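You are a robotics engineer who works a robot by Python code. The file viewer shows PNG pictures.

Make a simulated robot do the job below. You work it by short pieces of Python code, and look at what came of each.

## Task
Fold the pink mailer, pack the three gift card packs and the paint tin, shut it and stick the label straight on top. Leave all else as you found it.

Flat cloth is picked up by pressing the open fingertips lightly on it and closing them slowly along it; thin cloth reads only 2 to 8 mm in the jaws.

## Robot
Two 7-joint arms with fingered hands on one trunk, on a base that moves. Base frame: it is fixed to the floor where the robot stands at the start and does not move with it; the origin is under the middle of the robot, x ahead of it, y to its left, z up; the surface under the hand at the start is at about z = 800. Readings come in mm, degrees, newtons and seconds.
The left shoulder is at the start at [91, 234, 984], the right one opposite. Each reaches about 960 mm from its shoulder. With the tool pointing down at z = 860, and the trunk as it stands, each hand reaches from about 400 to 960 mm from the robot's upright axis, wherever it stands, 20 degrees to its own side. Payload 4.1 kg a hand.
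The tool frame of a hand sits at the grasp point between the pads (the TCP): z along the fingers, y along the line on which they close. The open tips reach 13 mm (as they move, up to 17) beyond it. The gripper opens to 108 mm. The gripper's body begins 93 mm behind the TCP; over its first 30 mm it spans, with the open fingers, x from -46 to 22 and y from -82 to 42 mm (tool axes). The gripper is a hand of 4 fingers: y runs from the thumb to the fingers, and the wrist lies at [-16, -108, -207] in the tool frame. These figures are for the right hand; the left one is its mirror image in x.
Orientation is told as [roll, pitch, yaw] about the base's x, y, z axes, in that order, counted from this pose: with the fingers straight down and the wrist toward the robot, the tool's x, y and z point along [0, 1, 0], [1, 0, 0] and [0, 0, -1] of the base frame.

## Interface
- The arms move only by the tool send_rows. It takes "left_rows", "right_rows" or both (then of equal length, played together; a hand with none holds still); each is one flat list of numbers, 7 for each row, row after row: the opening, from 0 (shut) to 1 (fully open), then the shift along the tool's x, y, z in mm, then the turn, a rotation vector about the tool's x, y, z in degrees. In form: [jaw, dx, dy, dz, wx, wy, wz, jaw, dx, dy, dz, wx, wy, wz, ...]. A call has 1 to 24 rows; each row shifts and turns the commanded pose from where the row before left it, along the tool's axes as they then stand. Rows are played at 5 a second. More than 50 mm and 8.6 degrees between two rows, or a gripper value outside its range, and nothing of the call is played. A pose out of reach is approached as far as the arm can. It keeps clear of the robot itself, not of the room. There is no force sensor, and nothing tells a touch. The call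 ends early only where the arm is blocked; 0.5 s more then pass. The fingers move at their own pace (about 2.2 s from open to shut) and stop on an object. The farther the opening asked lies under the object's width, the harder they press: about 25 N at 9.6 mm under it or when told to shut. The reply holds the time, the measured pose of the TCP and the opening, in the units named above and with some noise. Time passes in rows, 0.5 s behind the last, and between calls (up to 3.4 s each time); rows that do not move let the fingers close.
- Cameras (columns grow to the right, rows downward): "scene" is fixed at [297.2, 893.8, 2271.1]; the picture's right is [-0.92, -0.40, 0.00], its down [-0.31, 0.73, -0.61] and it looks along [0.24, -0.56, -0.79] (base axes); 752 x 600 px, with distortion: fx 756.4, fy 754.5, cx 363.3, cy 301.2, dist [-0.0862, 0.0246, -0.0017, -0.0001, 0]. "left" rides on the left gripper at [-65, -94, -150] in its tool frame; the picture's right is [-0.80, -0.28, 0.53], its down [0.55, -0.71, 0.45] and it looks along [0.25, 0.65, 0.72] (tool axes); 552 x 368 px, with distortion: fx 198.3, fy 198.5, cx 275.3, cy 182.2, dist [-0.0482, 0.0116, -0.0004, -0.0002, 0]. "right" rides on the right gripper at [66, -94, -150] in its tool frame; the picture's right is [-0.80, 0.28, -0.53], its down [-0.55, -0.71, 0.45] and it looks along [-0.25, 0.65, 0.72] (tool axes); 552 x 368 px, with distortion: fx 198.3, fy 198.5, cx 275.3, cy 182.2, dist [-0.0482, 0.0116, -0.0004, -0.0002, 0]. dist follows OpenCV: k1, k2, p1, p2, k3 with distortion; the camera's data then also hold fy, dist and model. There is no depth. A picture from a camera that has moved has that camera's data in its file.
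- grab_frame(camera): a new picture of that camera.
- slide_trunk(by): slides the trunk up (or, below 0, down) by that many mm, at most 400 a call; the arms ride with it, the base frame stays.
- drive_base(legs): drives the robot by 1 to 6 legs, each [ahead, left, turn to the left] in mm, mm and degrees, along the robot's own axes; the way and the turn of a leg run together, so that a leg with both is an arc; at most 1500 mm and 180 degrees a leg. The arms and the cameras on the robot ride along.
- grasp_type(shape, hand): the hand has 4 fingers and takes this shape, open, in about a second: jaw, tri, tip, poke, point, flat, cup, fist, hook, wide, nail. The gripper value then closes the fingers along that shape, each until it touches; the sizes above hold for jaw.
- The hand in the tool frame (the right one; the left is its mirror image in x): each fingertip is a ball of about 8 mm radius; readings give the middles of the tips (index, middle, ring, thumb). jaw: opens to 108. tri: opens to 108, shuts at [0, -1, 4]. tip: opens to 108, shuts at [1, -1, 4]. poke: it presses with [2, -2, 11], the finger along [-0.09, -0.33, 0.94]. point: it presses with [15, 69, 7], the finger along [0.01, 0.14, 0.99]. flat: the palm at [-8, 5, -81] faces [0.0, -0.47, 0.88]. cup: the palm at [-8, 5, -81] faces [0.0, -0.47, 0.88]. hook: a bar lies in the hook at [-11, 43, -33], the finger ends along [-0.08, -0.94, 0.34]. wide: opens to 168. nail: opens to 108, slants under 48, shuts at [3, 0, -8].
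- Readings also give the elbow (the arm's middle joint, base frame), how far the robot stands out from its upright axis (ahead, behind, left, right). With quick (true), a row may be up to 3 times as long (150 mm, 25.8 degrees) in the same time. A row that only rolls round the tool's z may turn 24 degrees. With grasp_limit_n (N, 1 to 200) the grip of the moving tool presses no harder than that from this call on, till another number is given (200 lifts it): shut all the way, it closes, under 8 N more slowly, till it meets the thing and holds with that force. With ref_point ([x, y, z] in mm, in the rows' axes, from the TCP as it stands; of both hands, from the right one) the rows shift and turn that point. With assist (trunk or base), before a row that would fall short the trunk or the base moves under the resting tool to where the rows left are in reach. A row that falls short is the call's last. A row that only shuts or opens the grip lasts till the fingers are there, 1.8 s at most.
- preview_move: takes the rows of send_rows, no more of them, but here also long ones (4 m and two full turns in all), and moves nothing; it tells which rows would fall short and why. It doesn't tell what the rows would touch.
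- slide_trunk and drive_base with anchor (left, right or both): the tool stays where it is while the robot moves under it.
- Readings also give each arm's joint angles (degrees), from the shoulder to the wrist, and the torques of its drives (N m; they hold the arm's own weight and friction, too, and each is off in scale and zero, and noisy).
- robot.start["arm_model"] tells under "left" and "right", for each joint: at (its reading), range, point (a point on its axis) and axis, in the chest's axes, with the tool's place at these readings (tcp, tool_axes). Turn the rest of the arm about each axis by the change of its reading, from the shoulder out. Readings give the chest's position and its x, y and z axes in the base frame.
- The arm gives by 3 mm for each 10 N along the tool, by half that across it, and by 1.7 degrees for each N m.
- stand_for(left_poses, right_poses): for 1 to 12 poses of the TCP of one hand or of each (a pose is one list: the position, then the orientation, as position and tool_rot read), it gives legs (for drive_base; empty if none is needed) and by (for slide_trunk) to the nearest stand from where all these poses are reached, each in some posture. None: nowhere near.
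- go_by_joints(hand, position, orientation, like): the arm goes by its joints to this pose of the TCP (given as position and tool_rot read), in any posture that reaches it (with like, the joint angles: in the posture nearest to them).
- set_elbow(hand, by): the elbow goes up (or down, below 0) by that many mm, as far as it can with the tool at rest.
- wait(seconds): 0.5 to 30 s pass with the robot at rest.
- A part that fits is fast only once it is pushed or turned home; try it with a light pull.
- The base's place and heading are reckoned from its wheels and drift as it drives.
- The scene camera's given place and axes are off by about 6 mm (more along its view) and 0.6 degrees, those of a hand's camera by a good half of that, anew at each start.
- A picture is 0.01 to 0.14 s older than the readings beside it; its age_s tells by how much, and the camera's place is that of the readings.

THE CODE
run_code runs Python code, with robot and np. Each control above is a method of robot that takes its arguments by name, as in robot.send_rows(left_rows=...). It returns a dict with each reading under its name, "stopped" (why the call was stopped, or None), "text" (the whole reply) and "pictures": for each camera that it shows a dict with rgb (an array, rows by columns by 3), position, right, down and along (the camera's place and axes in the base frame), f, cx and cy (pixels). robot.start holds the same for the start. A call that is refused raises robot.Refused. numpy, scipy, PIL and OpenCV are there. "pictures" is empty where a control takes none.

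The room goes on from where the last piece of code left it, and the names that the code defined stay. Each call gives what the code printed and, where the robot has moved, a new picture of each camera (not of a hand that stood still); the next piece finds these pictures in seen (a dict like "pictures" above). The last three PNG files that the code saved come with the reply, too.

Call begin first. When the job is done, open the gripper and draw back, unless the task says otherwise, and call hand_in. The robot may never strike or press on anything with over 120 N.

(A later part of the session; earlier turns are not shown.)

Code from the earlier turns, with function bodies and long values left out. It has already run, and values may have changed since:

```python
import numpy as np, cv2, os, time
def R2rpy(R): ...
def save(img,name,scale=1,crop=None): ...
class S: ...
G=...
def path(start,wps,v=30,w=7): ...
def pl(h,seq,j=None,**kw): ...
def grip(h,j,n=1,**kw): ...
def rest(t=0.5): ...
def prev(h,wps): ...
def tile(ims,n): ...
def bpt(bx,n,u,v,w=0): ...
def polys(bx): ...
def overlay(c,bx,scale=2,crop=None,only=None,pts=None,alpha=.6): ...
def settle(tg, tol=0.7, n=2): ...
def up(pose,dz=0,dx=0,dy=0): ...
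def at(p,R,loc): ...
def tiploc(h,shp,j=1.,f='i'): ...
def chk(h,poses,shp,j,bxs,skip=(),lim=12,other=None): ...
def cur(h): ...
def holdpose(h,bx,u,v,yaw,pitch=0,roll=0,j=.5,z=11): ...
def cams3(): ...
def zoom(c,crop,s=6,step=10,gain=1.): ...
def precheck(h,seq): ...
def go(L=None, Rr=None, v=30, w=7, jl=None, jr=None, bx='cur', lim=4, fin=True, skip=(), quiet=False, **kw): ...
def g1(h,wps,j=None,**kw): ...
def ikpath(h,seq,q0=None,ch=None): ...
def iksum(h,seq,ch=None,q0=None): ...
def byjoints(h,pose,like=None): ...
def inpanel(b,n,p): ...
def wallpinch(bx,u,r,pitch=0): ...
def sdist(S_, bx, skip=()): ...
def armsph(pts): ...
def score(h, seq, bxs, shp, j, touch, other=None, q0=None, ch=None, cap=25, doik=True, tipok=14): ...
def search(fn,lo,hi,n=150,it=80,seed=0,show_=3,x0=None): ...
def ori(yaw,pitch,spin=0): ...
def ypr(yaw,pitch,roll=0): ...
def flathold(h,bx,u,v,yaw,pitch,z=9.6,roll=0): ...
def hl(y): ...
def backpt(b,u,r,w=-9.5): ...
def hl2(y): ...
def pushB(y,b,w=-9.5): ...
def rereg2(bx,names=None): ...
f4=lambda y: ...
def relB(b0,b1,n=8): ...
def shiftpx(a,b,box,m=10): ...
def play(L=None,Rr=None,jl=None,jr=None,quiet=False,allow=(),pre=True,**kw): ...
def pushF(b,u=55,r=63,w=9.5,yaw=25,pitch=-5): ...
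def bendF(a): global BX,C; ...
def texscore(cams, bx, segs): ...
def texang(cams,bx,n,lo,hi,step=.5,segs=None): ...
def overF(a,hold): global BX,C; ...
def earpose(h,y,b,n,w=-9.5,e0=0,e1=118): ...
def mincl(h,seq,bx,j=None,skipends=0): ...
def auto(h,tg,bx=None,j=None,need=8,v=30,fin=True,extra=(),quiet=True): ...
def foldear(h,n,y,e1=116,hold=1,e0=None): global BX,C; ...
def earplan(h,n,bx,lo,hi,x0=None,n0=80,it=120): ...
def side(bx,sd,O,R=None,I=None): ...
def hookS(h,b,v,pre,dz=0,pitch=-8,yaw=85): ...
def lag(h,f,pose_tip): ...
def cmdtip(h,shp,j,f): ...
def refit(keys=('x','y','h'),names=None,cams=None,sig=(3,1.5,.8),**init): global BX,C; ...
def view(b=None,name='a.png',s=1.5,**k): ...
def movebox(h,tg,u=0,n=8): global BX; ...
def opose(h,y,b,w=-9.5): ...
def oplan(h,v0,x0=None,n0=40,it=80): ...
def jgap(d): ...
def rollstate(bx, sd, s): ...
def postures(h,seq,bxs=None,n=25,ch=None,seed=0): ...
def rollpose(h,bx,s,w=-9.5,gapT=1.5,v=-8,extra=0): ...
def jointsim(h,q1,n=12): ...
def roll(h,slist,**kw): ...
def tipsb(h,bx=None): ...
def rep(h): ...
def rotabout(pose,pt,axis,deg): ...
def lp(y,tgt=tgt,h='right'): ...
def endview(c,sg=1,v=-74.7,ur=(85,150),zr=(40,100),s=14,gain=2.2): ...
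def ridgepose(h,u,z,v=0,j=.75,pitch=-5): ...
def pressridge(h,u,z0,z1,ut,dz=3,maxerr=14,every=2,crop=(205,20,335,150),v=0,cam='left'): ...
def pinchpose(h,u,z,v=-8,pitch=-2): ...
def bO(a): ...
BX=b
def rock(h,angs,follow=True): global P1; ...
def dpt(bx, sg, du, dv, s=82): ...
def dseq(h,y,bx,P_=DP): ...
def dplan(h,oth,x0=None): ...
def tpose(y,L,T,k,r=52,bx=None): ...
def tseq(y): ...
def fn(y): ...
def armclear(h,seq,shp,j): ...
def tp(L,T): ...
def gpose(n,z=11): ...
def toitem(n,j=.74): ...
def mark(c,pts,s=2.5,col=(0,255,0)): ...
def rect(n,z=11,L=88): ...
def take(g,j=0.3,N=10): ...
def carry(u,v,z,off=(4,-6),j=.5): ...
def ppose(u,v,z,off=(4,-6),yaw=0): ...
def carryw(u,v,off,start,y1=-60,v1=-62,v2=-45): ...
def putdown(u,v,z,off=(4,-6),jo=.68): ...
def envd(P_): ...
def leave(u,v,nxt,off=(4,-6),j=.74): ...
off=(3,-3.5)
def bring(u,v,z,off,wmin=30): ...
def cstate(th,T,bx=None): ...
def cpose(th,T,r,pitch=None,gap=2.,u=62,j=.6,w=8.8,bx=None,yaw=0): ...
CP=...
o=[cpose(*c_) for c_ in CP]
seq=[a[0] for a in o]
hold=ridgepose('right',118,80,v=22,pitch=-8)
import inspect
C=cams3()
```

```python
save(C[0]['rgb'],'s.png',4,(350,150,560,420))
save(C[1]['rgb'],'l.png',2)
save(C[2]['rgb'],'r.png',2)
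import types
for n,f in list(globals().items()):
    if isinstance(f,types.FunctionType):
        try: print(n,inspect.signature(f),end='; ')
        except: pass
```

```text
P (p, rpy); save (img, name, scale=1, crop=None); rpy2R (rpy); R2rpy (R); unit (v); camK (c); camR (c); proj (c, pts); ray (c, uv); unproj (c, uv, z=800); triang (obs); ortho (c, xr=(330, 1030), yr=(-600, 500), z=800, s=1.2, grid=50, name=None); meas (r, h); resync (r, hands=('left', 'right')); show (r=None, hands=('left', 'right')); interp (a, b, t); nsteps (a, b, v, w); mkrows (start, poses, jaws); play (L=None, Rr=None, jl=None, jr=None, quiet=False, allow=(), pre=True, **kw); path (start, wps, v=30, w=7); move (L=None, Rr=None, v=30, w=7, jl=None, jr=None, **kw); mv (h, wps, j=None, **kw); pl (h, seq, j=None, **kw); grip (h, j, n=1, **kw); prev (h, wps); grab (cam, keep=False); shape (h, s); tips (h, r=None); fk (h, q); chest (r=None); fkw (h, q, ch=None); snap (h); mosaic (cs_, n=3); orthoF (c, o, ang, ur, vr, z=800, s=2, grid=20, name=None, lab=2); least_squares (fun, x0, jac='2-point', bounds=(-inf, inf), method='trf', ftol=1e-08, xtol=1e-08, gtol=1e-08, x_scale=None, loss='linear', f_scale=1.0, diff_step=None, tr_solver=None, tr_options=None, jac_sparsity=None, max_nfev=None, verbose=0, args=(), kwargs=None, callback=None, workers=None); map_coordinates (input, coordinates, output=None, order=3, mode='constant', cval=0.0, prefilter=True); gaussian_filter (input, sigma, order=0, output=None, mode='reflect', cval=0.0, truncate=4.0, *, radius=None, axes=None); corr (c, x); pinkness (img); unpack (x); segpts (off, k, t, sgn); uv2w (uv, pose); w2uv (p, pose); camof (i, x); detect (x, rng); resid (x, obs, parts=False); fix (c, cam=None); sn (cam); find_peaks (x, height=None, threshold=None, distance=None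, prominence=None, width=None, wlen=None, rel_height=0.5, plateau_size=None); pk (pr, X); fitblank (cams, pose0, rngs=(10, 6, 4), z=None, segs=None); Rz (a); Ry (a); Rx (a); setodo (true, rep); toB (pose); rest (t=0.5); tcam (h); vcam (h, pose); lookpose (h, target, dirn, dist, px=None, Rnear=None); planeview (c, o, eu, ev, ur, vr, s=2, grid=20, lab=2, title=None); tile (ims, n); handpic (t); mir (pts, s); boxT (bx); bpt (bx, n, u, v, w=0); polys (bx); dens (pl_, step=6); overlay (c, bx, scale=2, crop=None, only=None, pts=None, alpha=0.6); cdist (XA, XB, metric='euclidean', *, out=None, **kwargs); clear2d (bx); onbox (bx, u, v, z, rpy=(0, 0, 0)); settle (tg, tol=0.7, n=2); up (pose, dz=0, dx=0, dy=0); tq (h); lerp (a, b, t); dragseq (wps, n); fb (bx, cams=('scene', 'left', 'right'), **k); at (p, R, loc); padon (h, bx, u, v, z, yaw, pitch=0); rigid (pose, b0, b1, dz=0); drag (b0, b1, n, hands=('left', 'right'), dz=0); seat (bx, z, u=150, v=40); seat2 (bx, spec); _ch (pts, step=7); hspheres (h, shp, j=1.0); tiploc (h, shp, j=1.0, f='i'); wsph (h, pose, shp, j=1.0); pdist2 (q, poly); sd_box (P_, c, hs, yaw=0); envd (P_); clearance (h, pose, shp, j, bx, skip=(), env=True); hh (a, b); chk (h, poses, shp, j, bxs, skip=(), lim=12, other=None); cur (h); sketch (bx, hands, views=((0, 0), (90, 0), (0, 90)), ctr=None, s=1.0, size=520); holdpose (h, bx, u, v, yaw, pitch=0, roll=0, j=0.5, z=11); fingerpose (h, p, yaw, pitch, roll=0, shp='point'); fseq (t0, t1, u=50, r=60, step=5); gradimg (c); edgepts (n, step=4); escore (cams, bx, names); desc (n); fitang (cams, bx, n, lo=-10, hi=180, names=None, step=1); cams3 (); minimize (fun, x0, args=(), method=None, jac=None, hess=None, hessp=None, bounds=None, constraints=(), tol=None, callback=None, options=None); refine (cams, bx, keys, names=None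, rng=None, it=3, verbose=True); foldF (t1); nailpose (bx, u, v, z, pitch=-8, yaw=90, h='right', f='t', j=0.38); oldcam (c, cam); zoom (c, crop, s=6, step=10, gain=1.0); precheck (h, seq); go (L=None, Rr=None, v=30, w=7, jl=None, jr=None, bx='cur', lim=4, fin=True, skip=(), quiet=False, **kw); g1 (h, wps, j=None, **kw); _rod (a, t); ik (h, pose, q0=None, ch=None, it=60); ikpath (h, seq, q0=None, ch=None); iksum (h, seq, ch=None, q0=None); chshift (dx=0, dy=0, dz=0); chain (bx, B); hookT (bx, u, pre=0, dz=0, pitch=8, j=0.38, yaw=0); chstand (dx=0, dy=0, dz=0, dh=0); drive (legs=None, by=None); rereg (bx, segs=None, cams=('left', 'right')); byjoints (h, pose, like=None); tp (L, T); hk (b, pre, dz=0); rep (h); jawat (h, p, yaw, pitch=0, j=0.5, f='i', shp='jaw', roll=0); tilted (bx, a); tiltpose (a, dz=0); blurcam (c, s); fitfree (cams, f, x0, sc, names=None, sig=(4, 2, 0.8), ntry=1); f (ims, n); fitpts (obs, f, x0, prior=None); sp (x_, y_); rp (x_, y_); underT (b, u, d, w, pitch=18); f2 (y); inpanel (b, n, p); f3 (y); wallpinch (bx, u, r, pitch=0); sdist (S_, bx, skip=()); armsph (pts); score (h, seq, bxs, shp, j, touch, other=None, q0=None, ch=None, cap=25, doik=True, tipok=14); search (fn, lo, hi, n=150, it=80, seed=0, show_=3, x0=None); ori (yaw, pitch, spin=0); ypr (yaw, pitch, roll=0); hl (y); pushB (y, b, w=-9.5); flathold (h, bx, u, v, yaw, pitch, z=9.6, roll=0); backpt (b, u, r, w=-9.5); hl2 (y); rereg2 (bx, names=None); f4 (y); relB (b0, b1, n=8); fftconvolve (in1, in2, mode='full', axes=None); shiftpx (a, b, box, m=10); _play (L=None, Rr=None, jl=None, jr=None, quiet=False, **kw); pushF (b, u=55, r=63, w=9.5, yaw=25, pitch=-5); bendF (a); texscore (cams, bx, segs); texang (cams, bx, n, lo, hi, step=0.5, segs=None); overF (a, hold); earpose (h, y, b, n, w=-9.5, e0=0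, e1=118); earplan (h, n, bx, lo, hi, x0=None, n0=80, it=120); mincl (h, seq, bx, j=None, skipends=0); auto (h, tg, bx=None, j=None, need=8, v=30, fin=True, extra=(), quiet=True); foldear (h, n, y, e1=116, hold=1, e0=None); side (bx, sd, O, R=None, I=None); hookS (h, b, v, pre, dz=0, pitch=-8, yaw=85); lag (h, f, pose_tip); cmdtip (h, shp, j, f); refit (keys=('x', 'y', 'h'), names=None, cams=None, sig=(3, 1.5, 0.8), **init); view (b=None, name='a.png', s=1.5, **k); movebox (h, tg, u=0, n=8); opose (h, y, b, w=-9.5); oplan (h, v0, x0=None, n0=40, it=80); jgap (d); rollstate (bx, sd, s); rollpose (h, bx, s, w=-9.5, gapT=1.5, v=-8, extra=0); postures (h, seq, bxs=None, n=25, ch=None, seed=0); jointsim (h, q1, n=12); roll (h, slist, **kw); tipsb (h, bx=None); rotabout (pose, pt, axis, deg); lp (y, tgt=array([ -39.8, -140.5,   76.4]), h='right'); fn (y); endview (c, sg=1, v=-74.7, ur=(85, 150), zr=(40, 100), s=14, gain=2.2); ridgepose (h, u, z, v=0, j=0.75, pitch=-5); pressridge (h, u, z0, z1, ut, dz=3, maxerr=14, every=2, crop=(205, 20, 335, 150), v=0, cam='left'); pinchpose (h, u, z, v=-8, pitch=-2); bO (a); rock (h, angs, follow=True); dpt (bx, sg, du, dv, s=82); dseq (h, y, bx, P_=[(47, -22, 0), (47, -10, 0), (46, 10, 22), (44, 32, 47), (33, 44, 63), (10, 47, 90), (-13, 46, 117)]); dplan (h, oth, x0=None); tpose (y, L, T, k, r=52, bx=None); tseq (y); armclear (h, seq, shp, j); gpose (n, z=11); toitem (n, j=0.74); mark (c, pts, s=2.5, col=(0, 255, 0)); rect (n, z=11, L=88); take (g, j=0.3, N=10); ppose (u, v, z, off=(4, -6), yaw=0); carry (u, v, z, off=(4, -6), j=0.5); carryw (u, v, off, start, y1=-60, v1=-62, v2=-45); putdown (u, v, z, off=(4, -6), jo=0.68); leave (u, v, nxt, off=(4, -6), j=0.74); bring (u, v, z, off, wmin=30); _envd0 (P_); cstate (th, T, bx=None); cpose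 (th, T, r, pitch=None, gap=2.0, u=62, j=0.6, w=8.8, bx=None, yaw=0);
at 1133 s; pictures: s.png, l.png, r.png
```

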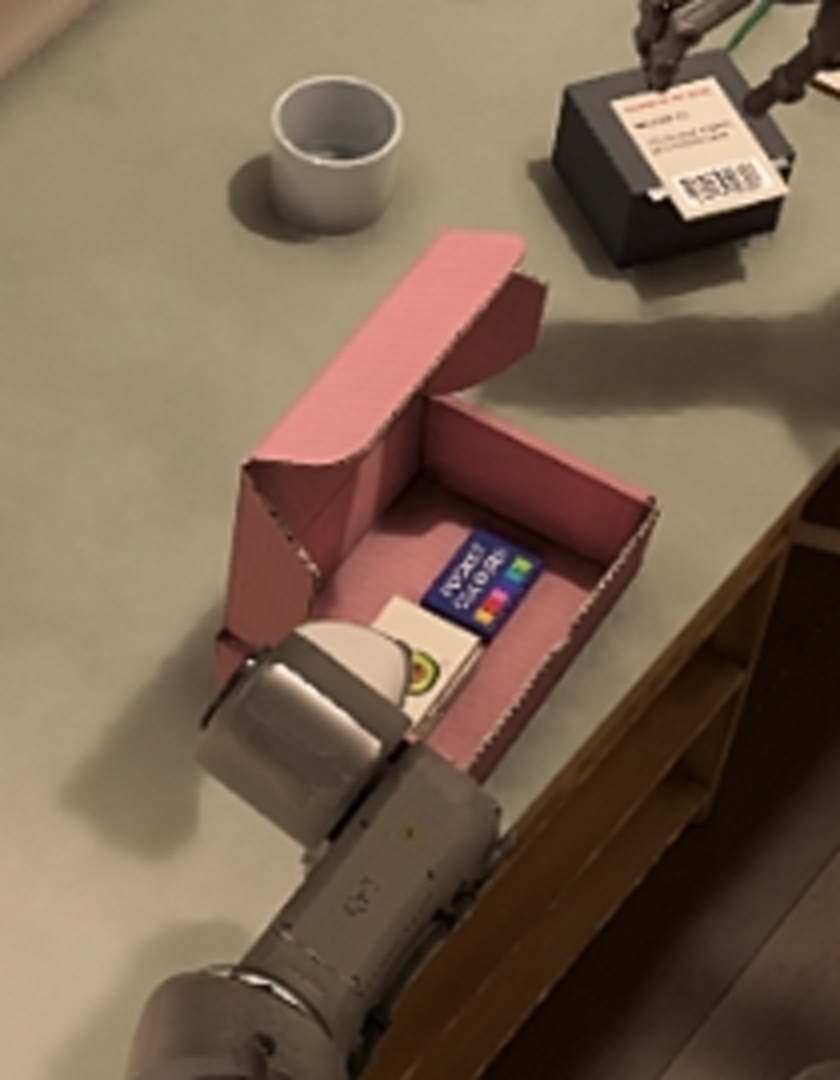

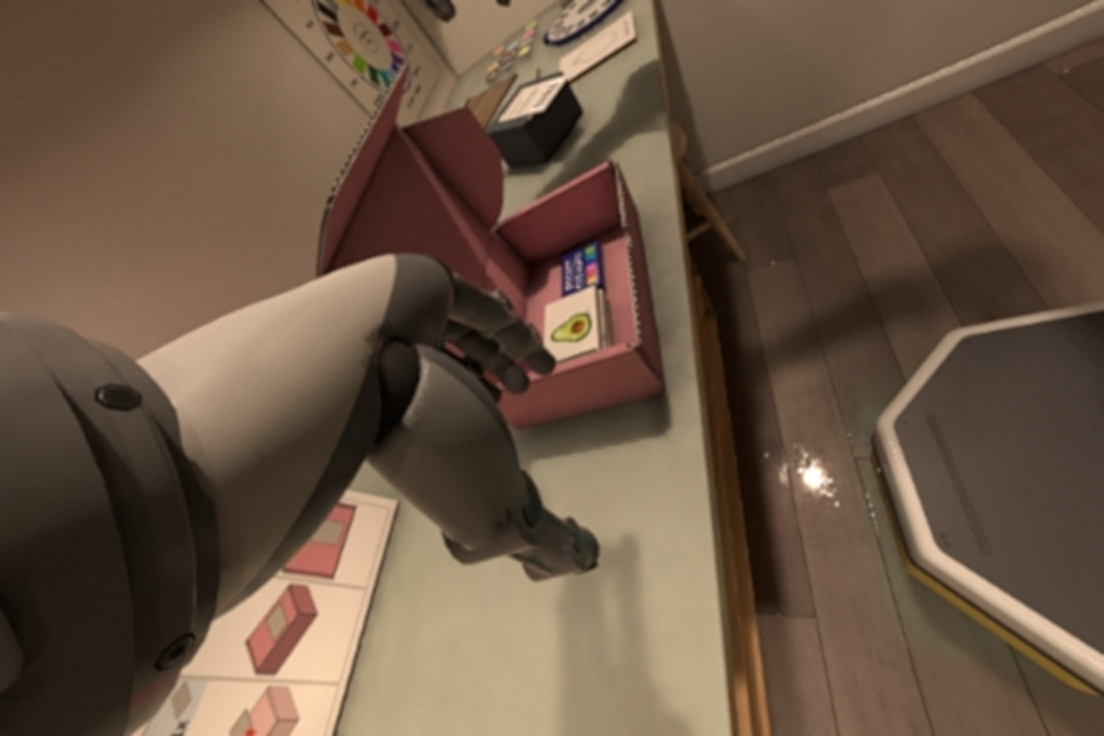

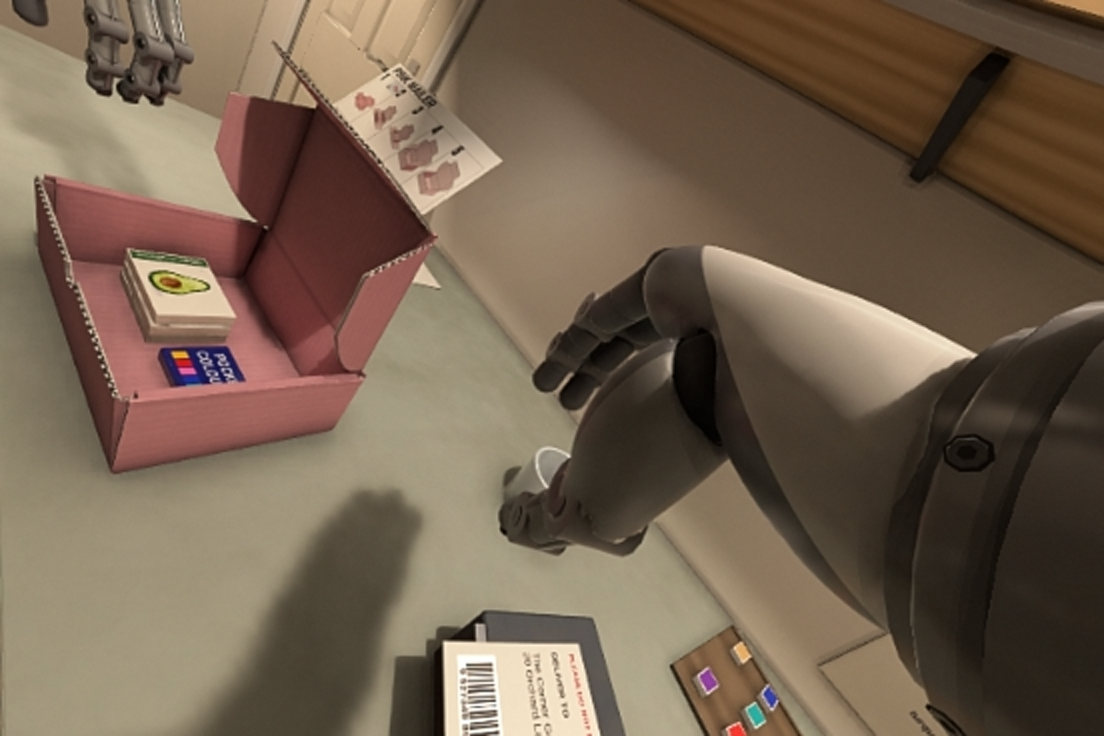

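```python
o=[cpose(th,T,r,p) for th,T,r,p in CP]
for c_,(p_,b_,pt_,fg_) in zip(CP,o):
    print(c_,np.round(p_[0],1),np.round(R2rpy(p_[1]),1),'pitch',round(pt_,1),'fg',round(fg_,1),'thumb',np.round(p_[0]+p_[1]@tiploc('left','jaw',.6,'t'),1))
seq=[x[0] for x in o]
a=G.cmd['left']
pre0=up(seq[0],25)
s=path(a,[up(a,140),pre0])+path(pre0,seq)
print(iksum('left',s))
print(prev('left',[up(a,140),pre0]+seq))
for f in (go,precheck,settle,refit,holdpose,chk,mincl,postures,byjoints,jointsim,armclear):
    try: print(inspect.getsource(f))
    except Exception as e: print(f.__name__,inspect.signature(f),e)
```

```text
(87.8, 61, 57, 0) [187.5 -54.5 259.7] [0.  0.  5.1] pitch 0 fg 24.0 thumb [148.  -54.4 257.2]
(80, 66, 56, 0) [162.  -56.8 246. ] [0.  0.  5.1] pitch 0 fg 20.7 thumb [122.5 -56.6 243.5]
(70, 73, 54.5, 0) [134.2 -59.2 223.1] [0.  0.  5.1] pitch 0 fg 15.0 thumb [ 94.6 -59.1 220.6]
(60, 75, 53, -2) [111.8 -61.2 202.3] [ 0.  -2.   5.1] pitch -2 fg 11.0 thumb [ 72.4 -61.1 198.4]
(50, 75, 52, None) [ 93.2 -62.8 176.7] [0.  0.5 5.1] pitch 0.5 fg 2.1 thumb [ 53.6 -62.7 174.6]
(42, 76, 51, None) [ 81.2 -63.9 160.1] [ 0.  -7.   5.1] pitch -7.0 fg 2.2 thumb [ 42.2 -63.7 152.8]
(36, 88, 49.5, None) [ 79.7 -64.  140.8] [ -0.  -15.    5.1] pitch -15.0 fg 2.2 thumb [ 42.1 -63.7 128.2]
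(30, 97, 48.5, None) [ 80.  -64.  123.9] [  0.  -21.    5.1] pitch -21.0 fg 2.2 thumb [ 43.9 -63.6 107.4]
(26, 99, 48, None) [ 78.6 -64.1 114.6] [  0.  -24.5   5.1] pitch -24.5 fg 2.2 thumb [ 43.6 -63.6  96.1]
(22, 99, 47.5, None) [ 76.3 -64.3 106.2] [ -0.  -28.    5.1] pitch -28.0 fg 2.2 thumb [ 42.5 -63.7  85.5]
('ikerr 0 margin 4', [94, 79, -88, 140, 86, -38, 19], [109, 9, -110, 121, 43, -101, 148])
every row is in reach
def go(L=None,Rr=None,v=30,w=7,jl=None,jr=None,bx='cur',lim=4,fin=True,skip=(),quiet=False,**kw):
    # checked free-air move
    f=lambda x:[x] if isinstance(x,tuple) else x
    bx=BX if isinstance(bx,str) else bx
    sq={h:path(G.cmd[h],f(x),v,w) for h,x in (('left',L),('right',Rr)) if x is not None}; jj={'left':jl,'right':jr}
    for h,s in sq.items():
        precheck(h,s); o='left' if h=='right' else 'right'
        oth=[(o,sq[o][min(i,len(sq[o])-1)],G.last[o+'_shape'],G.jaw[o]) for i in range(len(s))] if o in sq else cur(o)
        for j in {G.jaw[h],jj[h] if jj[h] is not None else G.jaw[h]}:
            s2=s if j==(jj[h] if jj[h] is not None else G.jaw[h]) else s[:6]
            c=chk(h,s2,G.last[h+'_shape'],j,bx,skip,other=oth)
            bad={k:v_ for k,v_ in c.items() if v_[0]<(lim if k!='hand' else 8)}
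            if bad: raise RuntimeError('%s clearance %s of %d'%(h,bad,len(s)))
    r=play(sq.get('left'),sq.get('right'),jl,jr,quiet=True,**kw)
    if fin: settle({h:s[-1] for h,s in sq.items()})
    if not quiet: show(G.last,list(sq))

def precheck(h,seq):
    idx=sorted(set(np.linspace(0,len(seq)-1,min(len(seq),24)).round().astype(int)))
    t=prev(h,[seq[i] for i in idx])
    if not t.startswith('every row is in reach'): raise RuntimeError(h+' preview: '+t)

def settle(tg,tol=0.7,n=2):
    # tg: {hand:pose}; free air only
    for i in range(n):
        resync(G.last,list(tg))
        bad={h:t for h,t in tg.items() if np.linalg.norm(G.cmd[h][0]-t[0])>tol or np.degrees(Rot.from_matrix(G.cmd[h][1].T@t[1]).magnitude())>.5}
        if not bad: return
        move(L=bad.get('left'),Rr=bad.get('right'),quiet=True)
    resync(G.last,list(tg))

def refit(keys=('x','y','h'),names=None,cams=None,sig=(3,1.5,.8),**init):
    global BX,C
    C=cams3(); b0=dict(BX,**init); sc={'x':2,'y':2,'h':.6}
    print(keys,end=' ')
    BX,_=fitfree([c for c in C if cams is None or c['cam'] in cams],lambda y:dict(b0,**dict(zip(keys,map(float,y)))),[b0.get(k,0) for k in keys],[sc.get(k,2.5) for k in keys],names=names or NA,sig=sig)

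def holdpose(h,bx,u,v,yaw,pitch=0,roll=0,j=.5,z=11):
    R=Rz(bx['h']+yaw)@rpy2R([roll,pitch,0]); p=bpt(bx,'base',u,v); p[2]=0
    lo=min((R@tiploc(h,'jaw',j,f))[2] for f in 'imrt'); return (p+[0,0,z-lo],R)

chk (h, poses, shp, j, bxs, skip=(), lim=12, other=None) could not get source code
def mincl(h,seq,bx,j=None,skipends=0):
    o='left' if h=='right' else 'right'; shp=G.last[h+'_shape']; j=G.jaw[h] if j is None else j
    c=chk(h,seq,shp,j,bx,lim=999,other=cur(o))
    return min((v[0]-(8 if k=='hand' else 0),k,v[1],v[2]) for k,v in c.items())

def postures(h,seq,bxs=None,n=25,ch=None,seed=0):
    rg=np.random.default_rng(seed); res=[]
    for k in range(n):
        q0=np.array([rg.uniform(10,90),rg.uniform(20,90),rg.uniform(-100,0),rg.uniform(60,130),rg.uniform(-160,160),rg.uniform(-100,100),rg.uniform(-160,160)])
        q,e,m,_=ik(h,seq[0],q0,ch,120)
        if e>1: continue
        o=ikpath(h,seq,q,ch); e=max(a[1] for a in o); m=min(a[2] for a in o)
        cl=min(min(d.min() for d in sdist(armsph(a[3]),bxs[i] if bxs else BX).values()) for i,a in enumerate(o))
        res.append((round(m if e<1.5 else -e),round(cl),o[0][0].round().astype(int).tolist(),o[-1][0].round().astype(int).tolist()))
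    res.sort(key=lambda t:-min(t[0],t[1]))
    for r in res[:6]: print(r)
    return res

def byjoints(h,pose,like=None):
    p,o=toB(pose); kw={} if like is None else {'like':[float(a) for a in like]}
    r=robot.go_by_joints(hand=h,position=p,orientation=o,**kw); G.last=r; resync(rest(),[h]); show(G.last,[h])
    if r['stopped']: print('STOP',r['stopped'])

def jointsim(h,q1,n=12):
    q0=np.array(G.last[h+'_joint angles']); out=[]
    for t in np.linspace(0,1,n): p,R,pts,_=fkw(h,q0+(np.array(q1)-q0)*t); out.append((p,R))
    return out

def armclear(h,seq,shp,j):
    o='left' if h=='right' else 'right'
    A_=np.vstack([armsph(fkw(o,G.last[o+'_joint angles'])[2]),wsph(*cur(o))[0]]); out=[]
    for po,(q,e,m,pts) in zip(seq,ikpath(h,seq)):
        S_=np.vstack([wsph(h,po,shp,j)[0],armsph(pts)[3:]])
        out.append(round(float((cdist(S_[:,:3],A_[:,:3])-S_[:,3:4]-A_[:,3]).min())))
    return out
at 1133 s; pictures: scene
```

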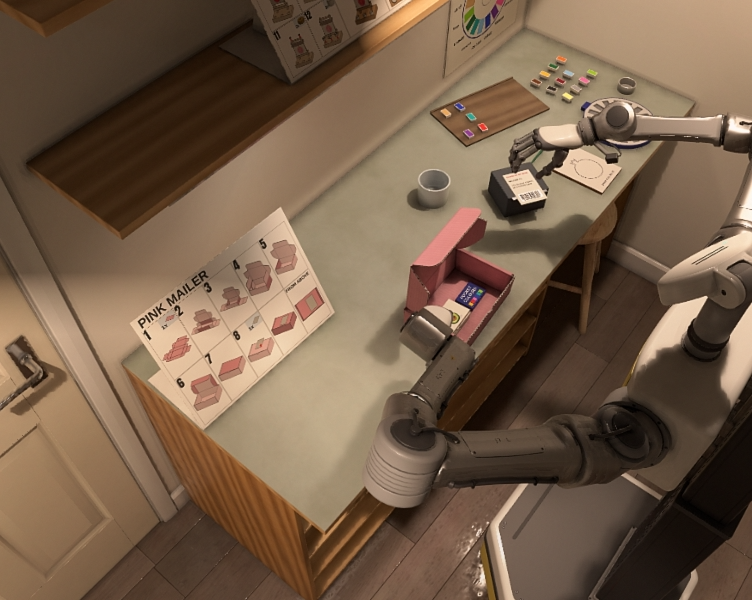

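```python
print([ (j['range']) for j in robot.start['arm_model']['left']['joints']] if 'joints' in robot.start['arm_model']['left'] else robot.start['arm_model']['left'].keys())
a=G.cmd['left']
wps=[up(a,150),pre0]
s=path(a,wps)
print(mincl('left',s,BX,.6), armclear('left',s[::3],'jaw',.6))
g1('left',wps,j=.6)
rep('left'); print(np.round(G.last['left_joint angles']))
C=cams3()
save(overlay(C[0],BX,3,(350,150,560,420)),'s.png')
save(overlay(C[1],BX,2),'l.png'); save(overlay(C[2],BX,2),'r.png')
```

```text
dict_keys(['at', 'range', 'point', 'axis', 'slides', 'tcp', 'tool_axes'])
(19.6, 'T', 'tT', 14) [413, 416, 375, 305, 245, 165]
L p [187.9 -51.6 284.2] rpy [-0.1  0.1  4.7] w 64.1 jaw err [0. 0. 0.] [0. 0. 0.] q [ 132   25 -108   98   93  -60  102]
j 0.60 w 64.1 err [0. 0. 0.] [0. 0. 0.] tips u,z [(72.3, 279.6), (53.0, 279.3), (34.9, 283.9), (58.7, 280.1)]
[ 132.   25. -108.   98.   93.  -60.  102.]
at 1138 s; pictures: scene, left, s.png, l.png, r.png
```

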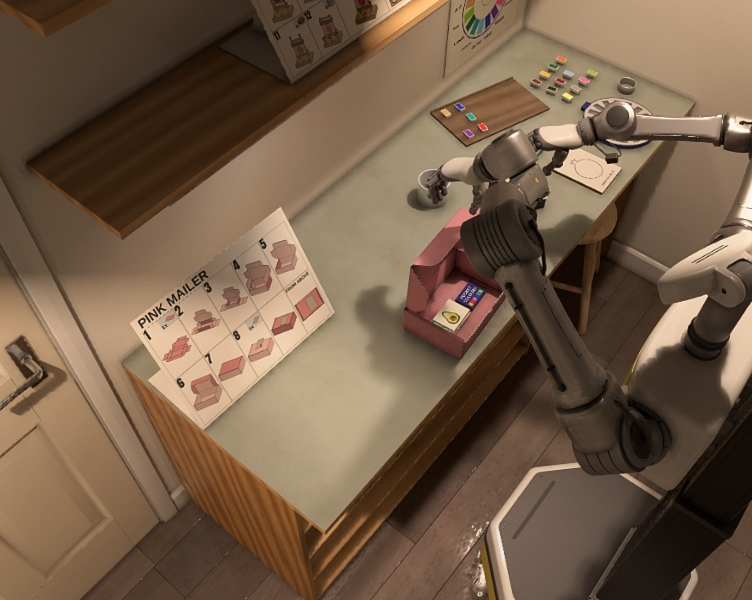

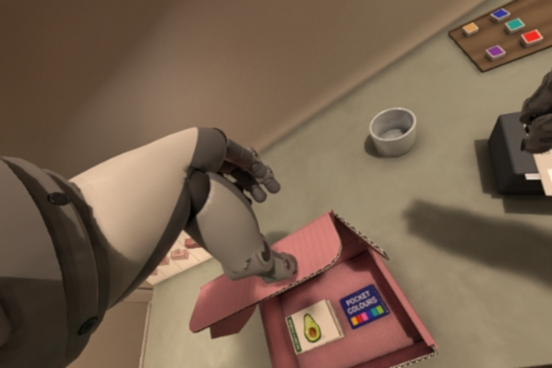

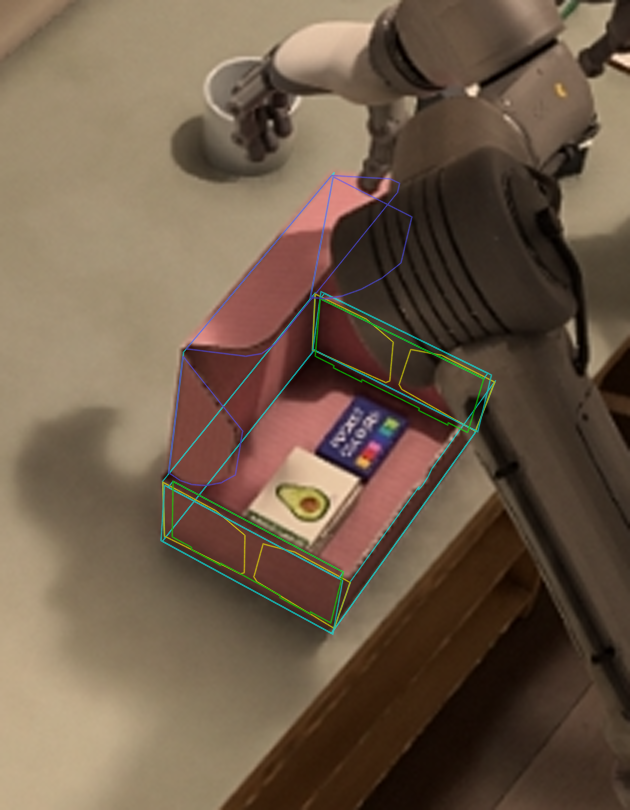

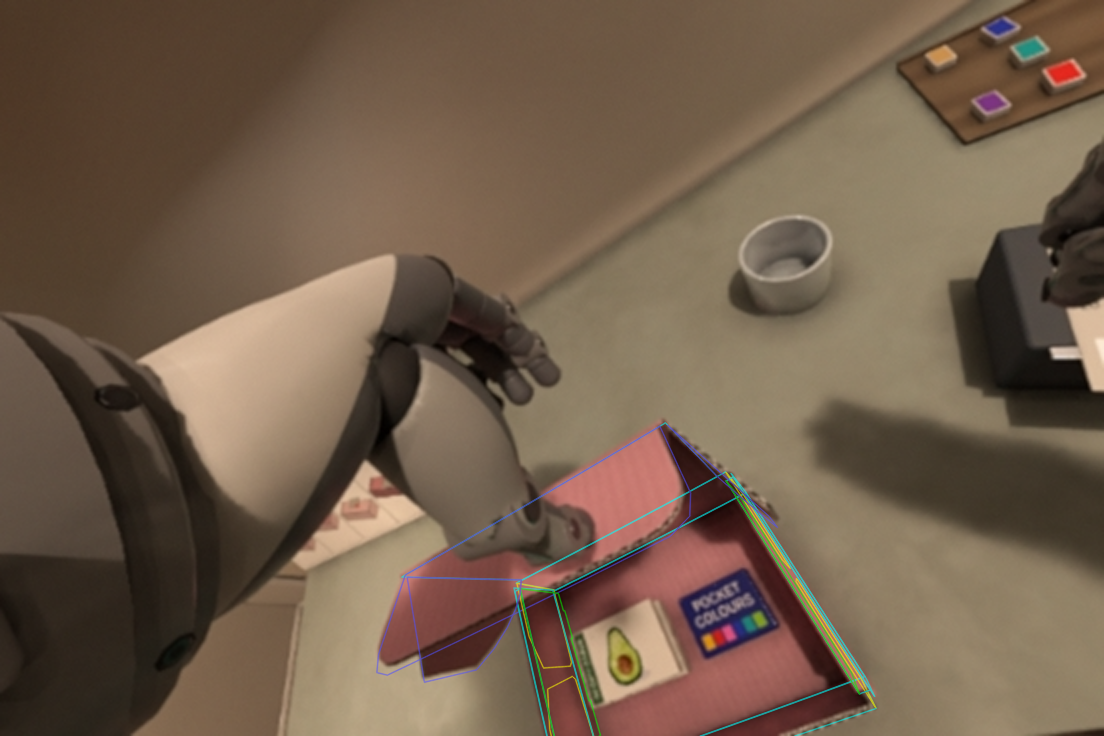

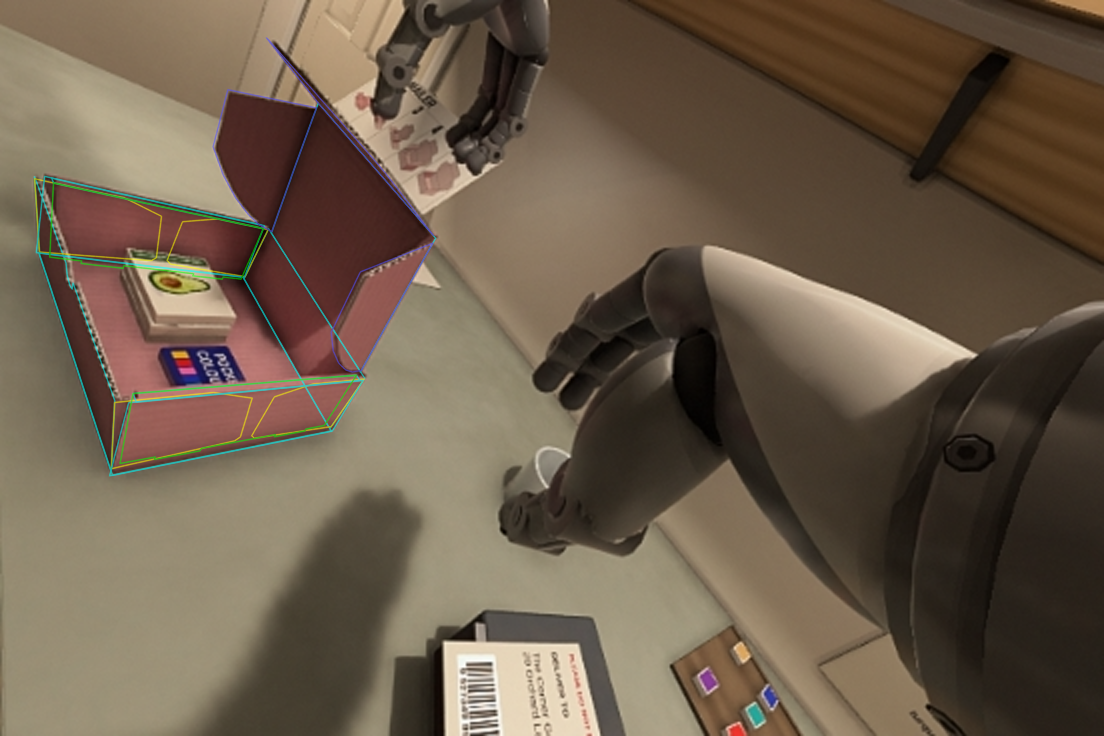

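```python
print(robot.start['arm_model']['left']['range'])
print(G.last['left_elbow'], prev('left',seq))
for (q,e,m,pts) in ikpath('left',seq): print(np.round(q),round(e,1),round(m),np.round(pts[3]),np.round(pts[5]))
s=path(G.cmd['left'],[up(seq[0],5),seq[0]],v=10)+path(seq[0],seq[1:3],v=7)
pl('left',s); rest(.5)
rep('left'); print(np.round(G.last['left_joint angles']))
C=cams3(); b=o[2][1]
save(tile([overlay(C[0],b,3,(350,190,560,380)),cv2.resize(C[0]['rgb'][190:380,350:560],None,fx=3,fy=3,interpolation=cv2.INTER_CUBIC)],2),'s.png')
save(overlay(C[1],b,2),'l.png'); save(overlay(C[2],b,3,(0,0,280,260)),'r.png')
```

```text
[[-66.0, 170.0], [-23.0, 147.0], [-147.0, 147.0], [2.0, 144.0], [-164.0, 164.0], [-115.0, 115.0], [-172.0, 172.0]]
[409.8, 101.6, 1399.9] every row is in reach
[117.  26. -93.  98.  79. -75. 103.] 0.0 40 [-21. 276. 524.] [ 78. -48. 467.]
[117.  27. -93. 103.  78. -77. 108.] 0.0 38 [-20. 279. 522.] [ 53. -50. 453.]
[116.  26. -93. 108.  76. -78. 114.] 0.0 36 [-18. 277. 517.] [ 25. -53. 430.]
[116.  25. -94. 113.  72. -79. 120.] 0.0 31 [-15. 272. 511.] [ -5. -55. 405.]
[114.  24. -94. 115.  72. -79. 123.] 0.0 29 [ -9. 269. 497.] [-14. -56. 385.]
[113.  21. -97. 119.  63. -85. 131.] 0.0 25 [ -6. 253. 486.] [-52. -59. 352.]
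[ 111.   18. -101.  121.   54.  -91.  138.] 0.0 23 [ -2. 235. 466.] [-79. -62. 313.]
[ 110.   14. -105.  122.   48.  -96.  143.] 0.1 19 [  0. 217. 450.] [-96. -63. 278.]
[ 110.   12. -107.  122.   45.  -98.  145.] 0.1 17 [ -0. 205. 441.] [-106.  -64.  258.]
[ 109.   10. -110.  122.   43. -101.  148.] 0.1 14 [ -2. 192. 432.] [-117.  -65.  238.]
L p [133.5 -60.7 223.6] rpy [0.  0.2 5.4] w 67.9 jaw err [-0.6 -1.5  0.5] [-0.   0.2  0.4] q [ 133   23 -111  109   86  -58  117]
j 0.60 w 65.0 err [-1.5 -1.1 -1.3] [-0.   0.2  0.4] tips u,z [(75.6, 217.2), (56.3, 216.9), (38.2, 221.5), (63.2, 217.6)]
[ 133.   23. -111.  109.   86.  -58.  118.]
at 1142 s; pictures: scene, left, s.png, l.png, r.png
```

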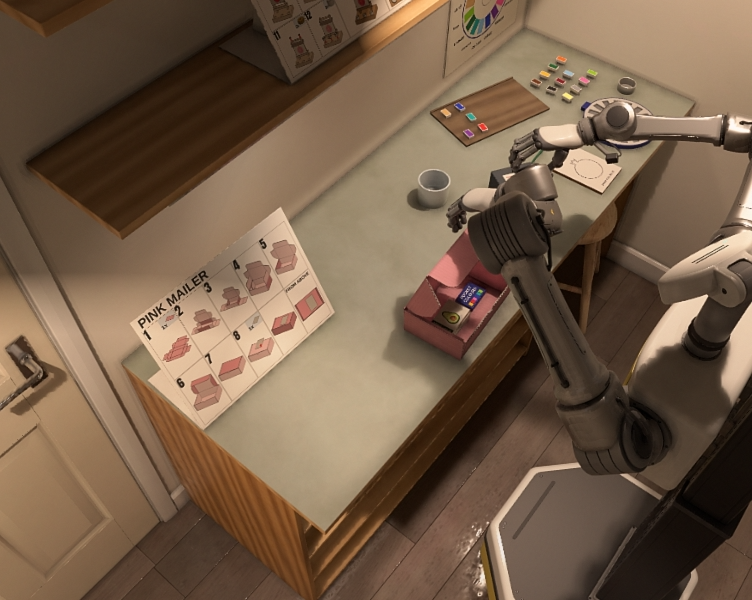

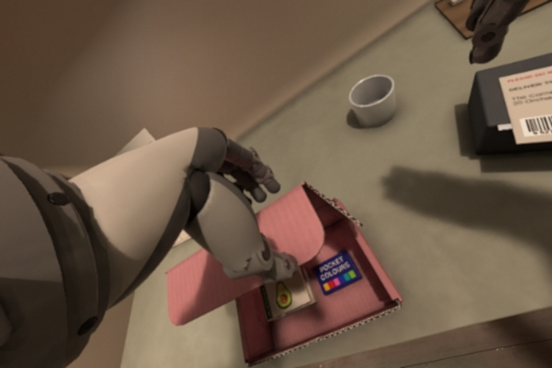

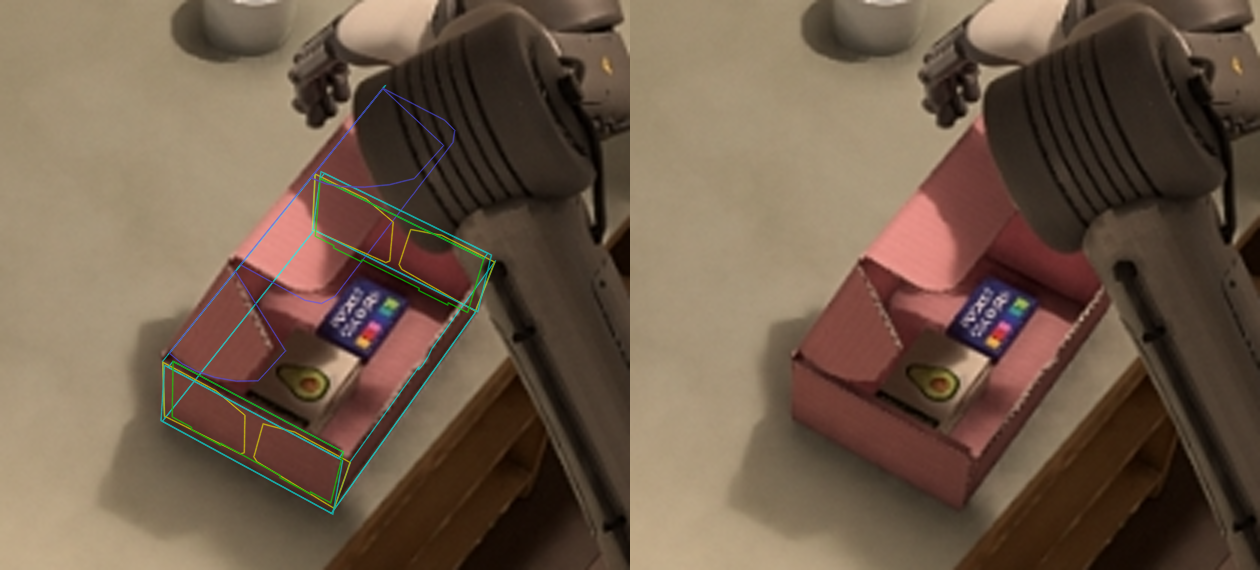

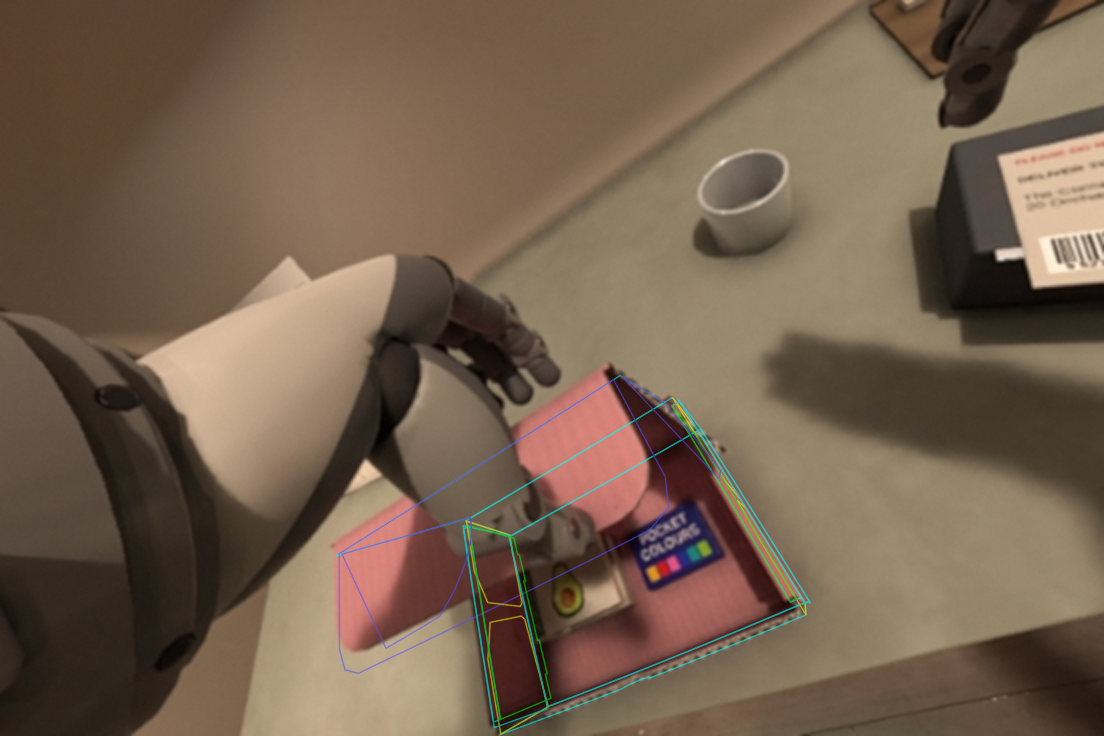

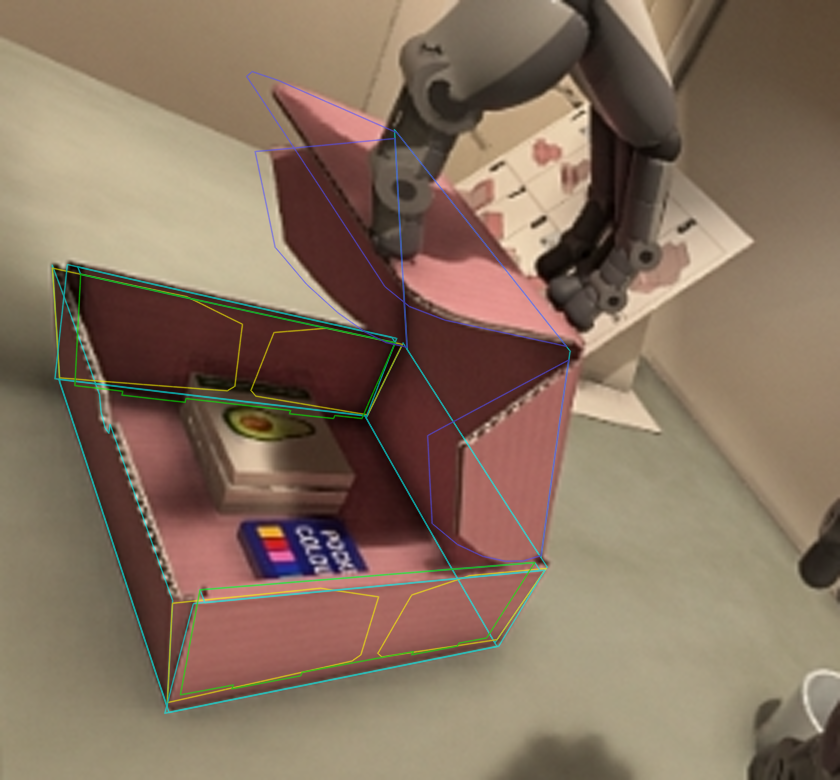

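```python
BX0=dict(BX)
refit(('x','y','h','L','T','Dl','Dr'),L=21,T=82,Dl=76,Dr=74)
print(BX)
save(tile([zoom(C[0],(395,265,455,335),10),zoom(C[1],(290,170,350,240),10,gain=1.3)],2),'s.png')
save(zoom(C[2],(100,90,210,200),8,gain=1.3),'l.png'); save(overlay(C[2],BX,3,(0,0,280,260)),'r.png')
pl_=polys(BX); print(type(pl_))
for n in ('Dr','T'):
    print(n,[np.round(inpanel(BX,n,p),1)[:2].tolist() for p in pl_[n]])
```

```text
('x', 'y', 'h', 'L', 'T', 'Dl', 'Dr') [113.5   5.    5.   20.4  79.   78.7  75.5] 2333
{'x': 113.53870066193309, 'y': 4.956659348713261, 'h': 5.021532372552164, 'F': 85.01452448165531, 'B': 86.17638230984568, 'L': 20.445350352071568, 'T': 79.02798375621666, 'EBr': 90, 'EFr': 90, 'EBl': 90, 'EFl': 90, 'Or': 90, 'Rr': 90, 'Ir': 90, 'Ol': 90, 'Rl': 90, 'Il': 90, 'Dl': 78.69718348001999, 'Dr': 75.45603013633065}
<class 'dict'>
Dr [[107.2, 151.5], [120.0, 155.0], [132.0, 163.0], [146.0, 177.0], [160.0, 196.0], [172.0, 219.0], [172.0, 273.0], [107.2, 295.0]]
T [[-103.5, 299.8], [-103.5, 353.0], [-99.0, 364.0], [-88.0, 368.5], [88.0, 368.5], [99.0, 364.0], [103.5, 353.0], [103.5, 299.8]]
at 1142 s; pictures: s.png, l.png, r.png
```

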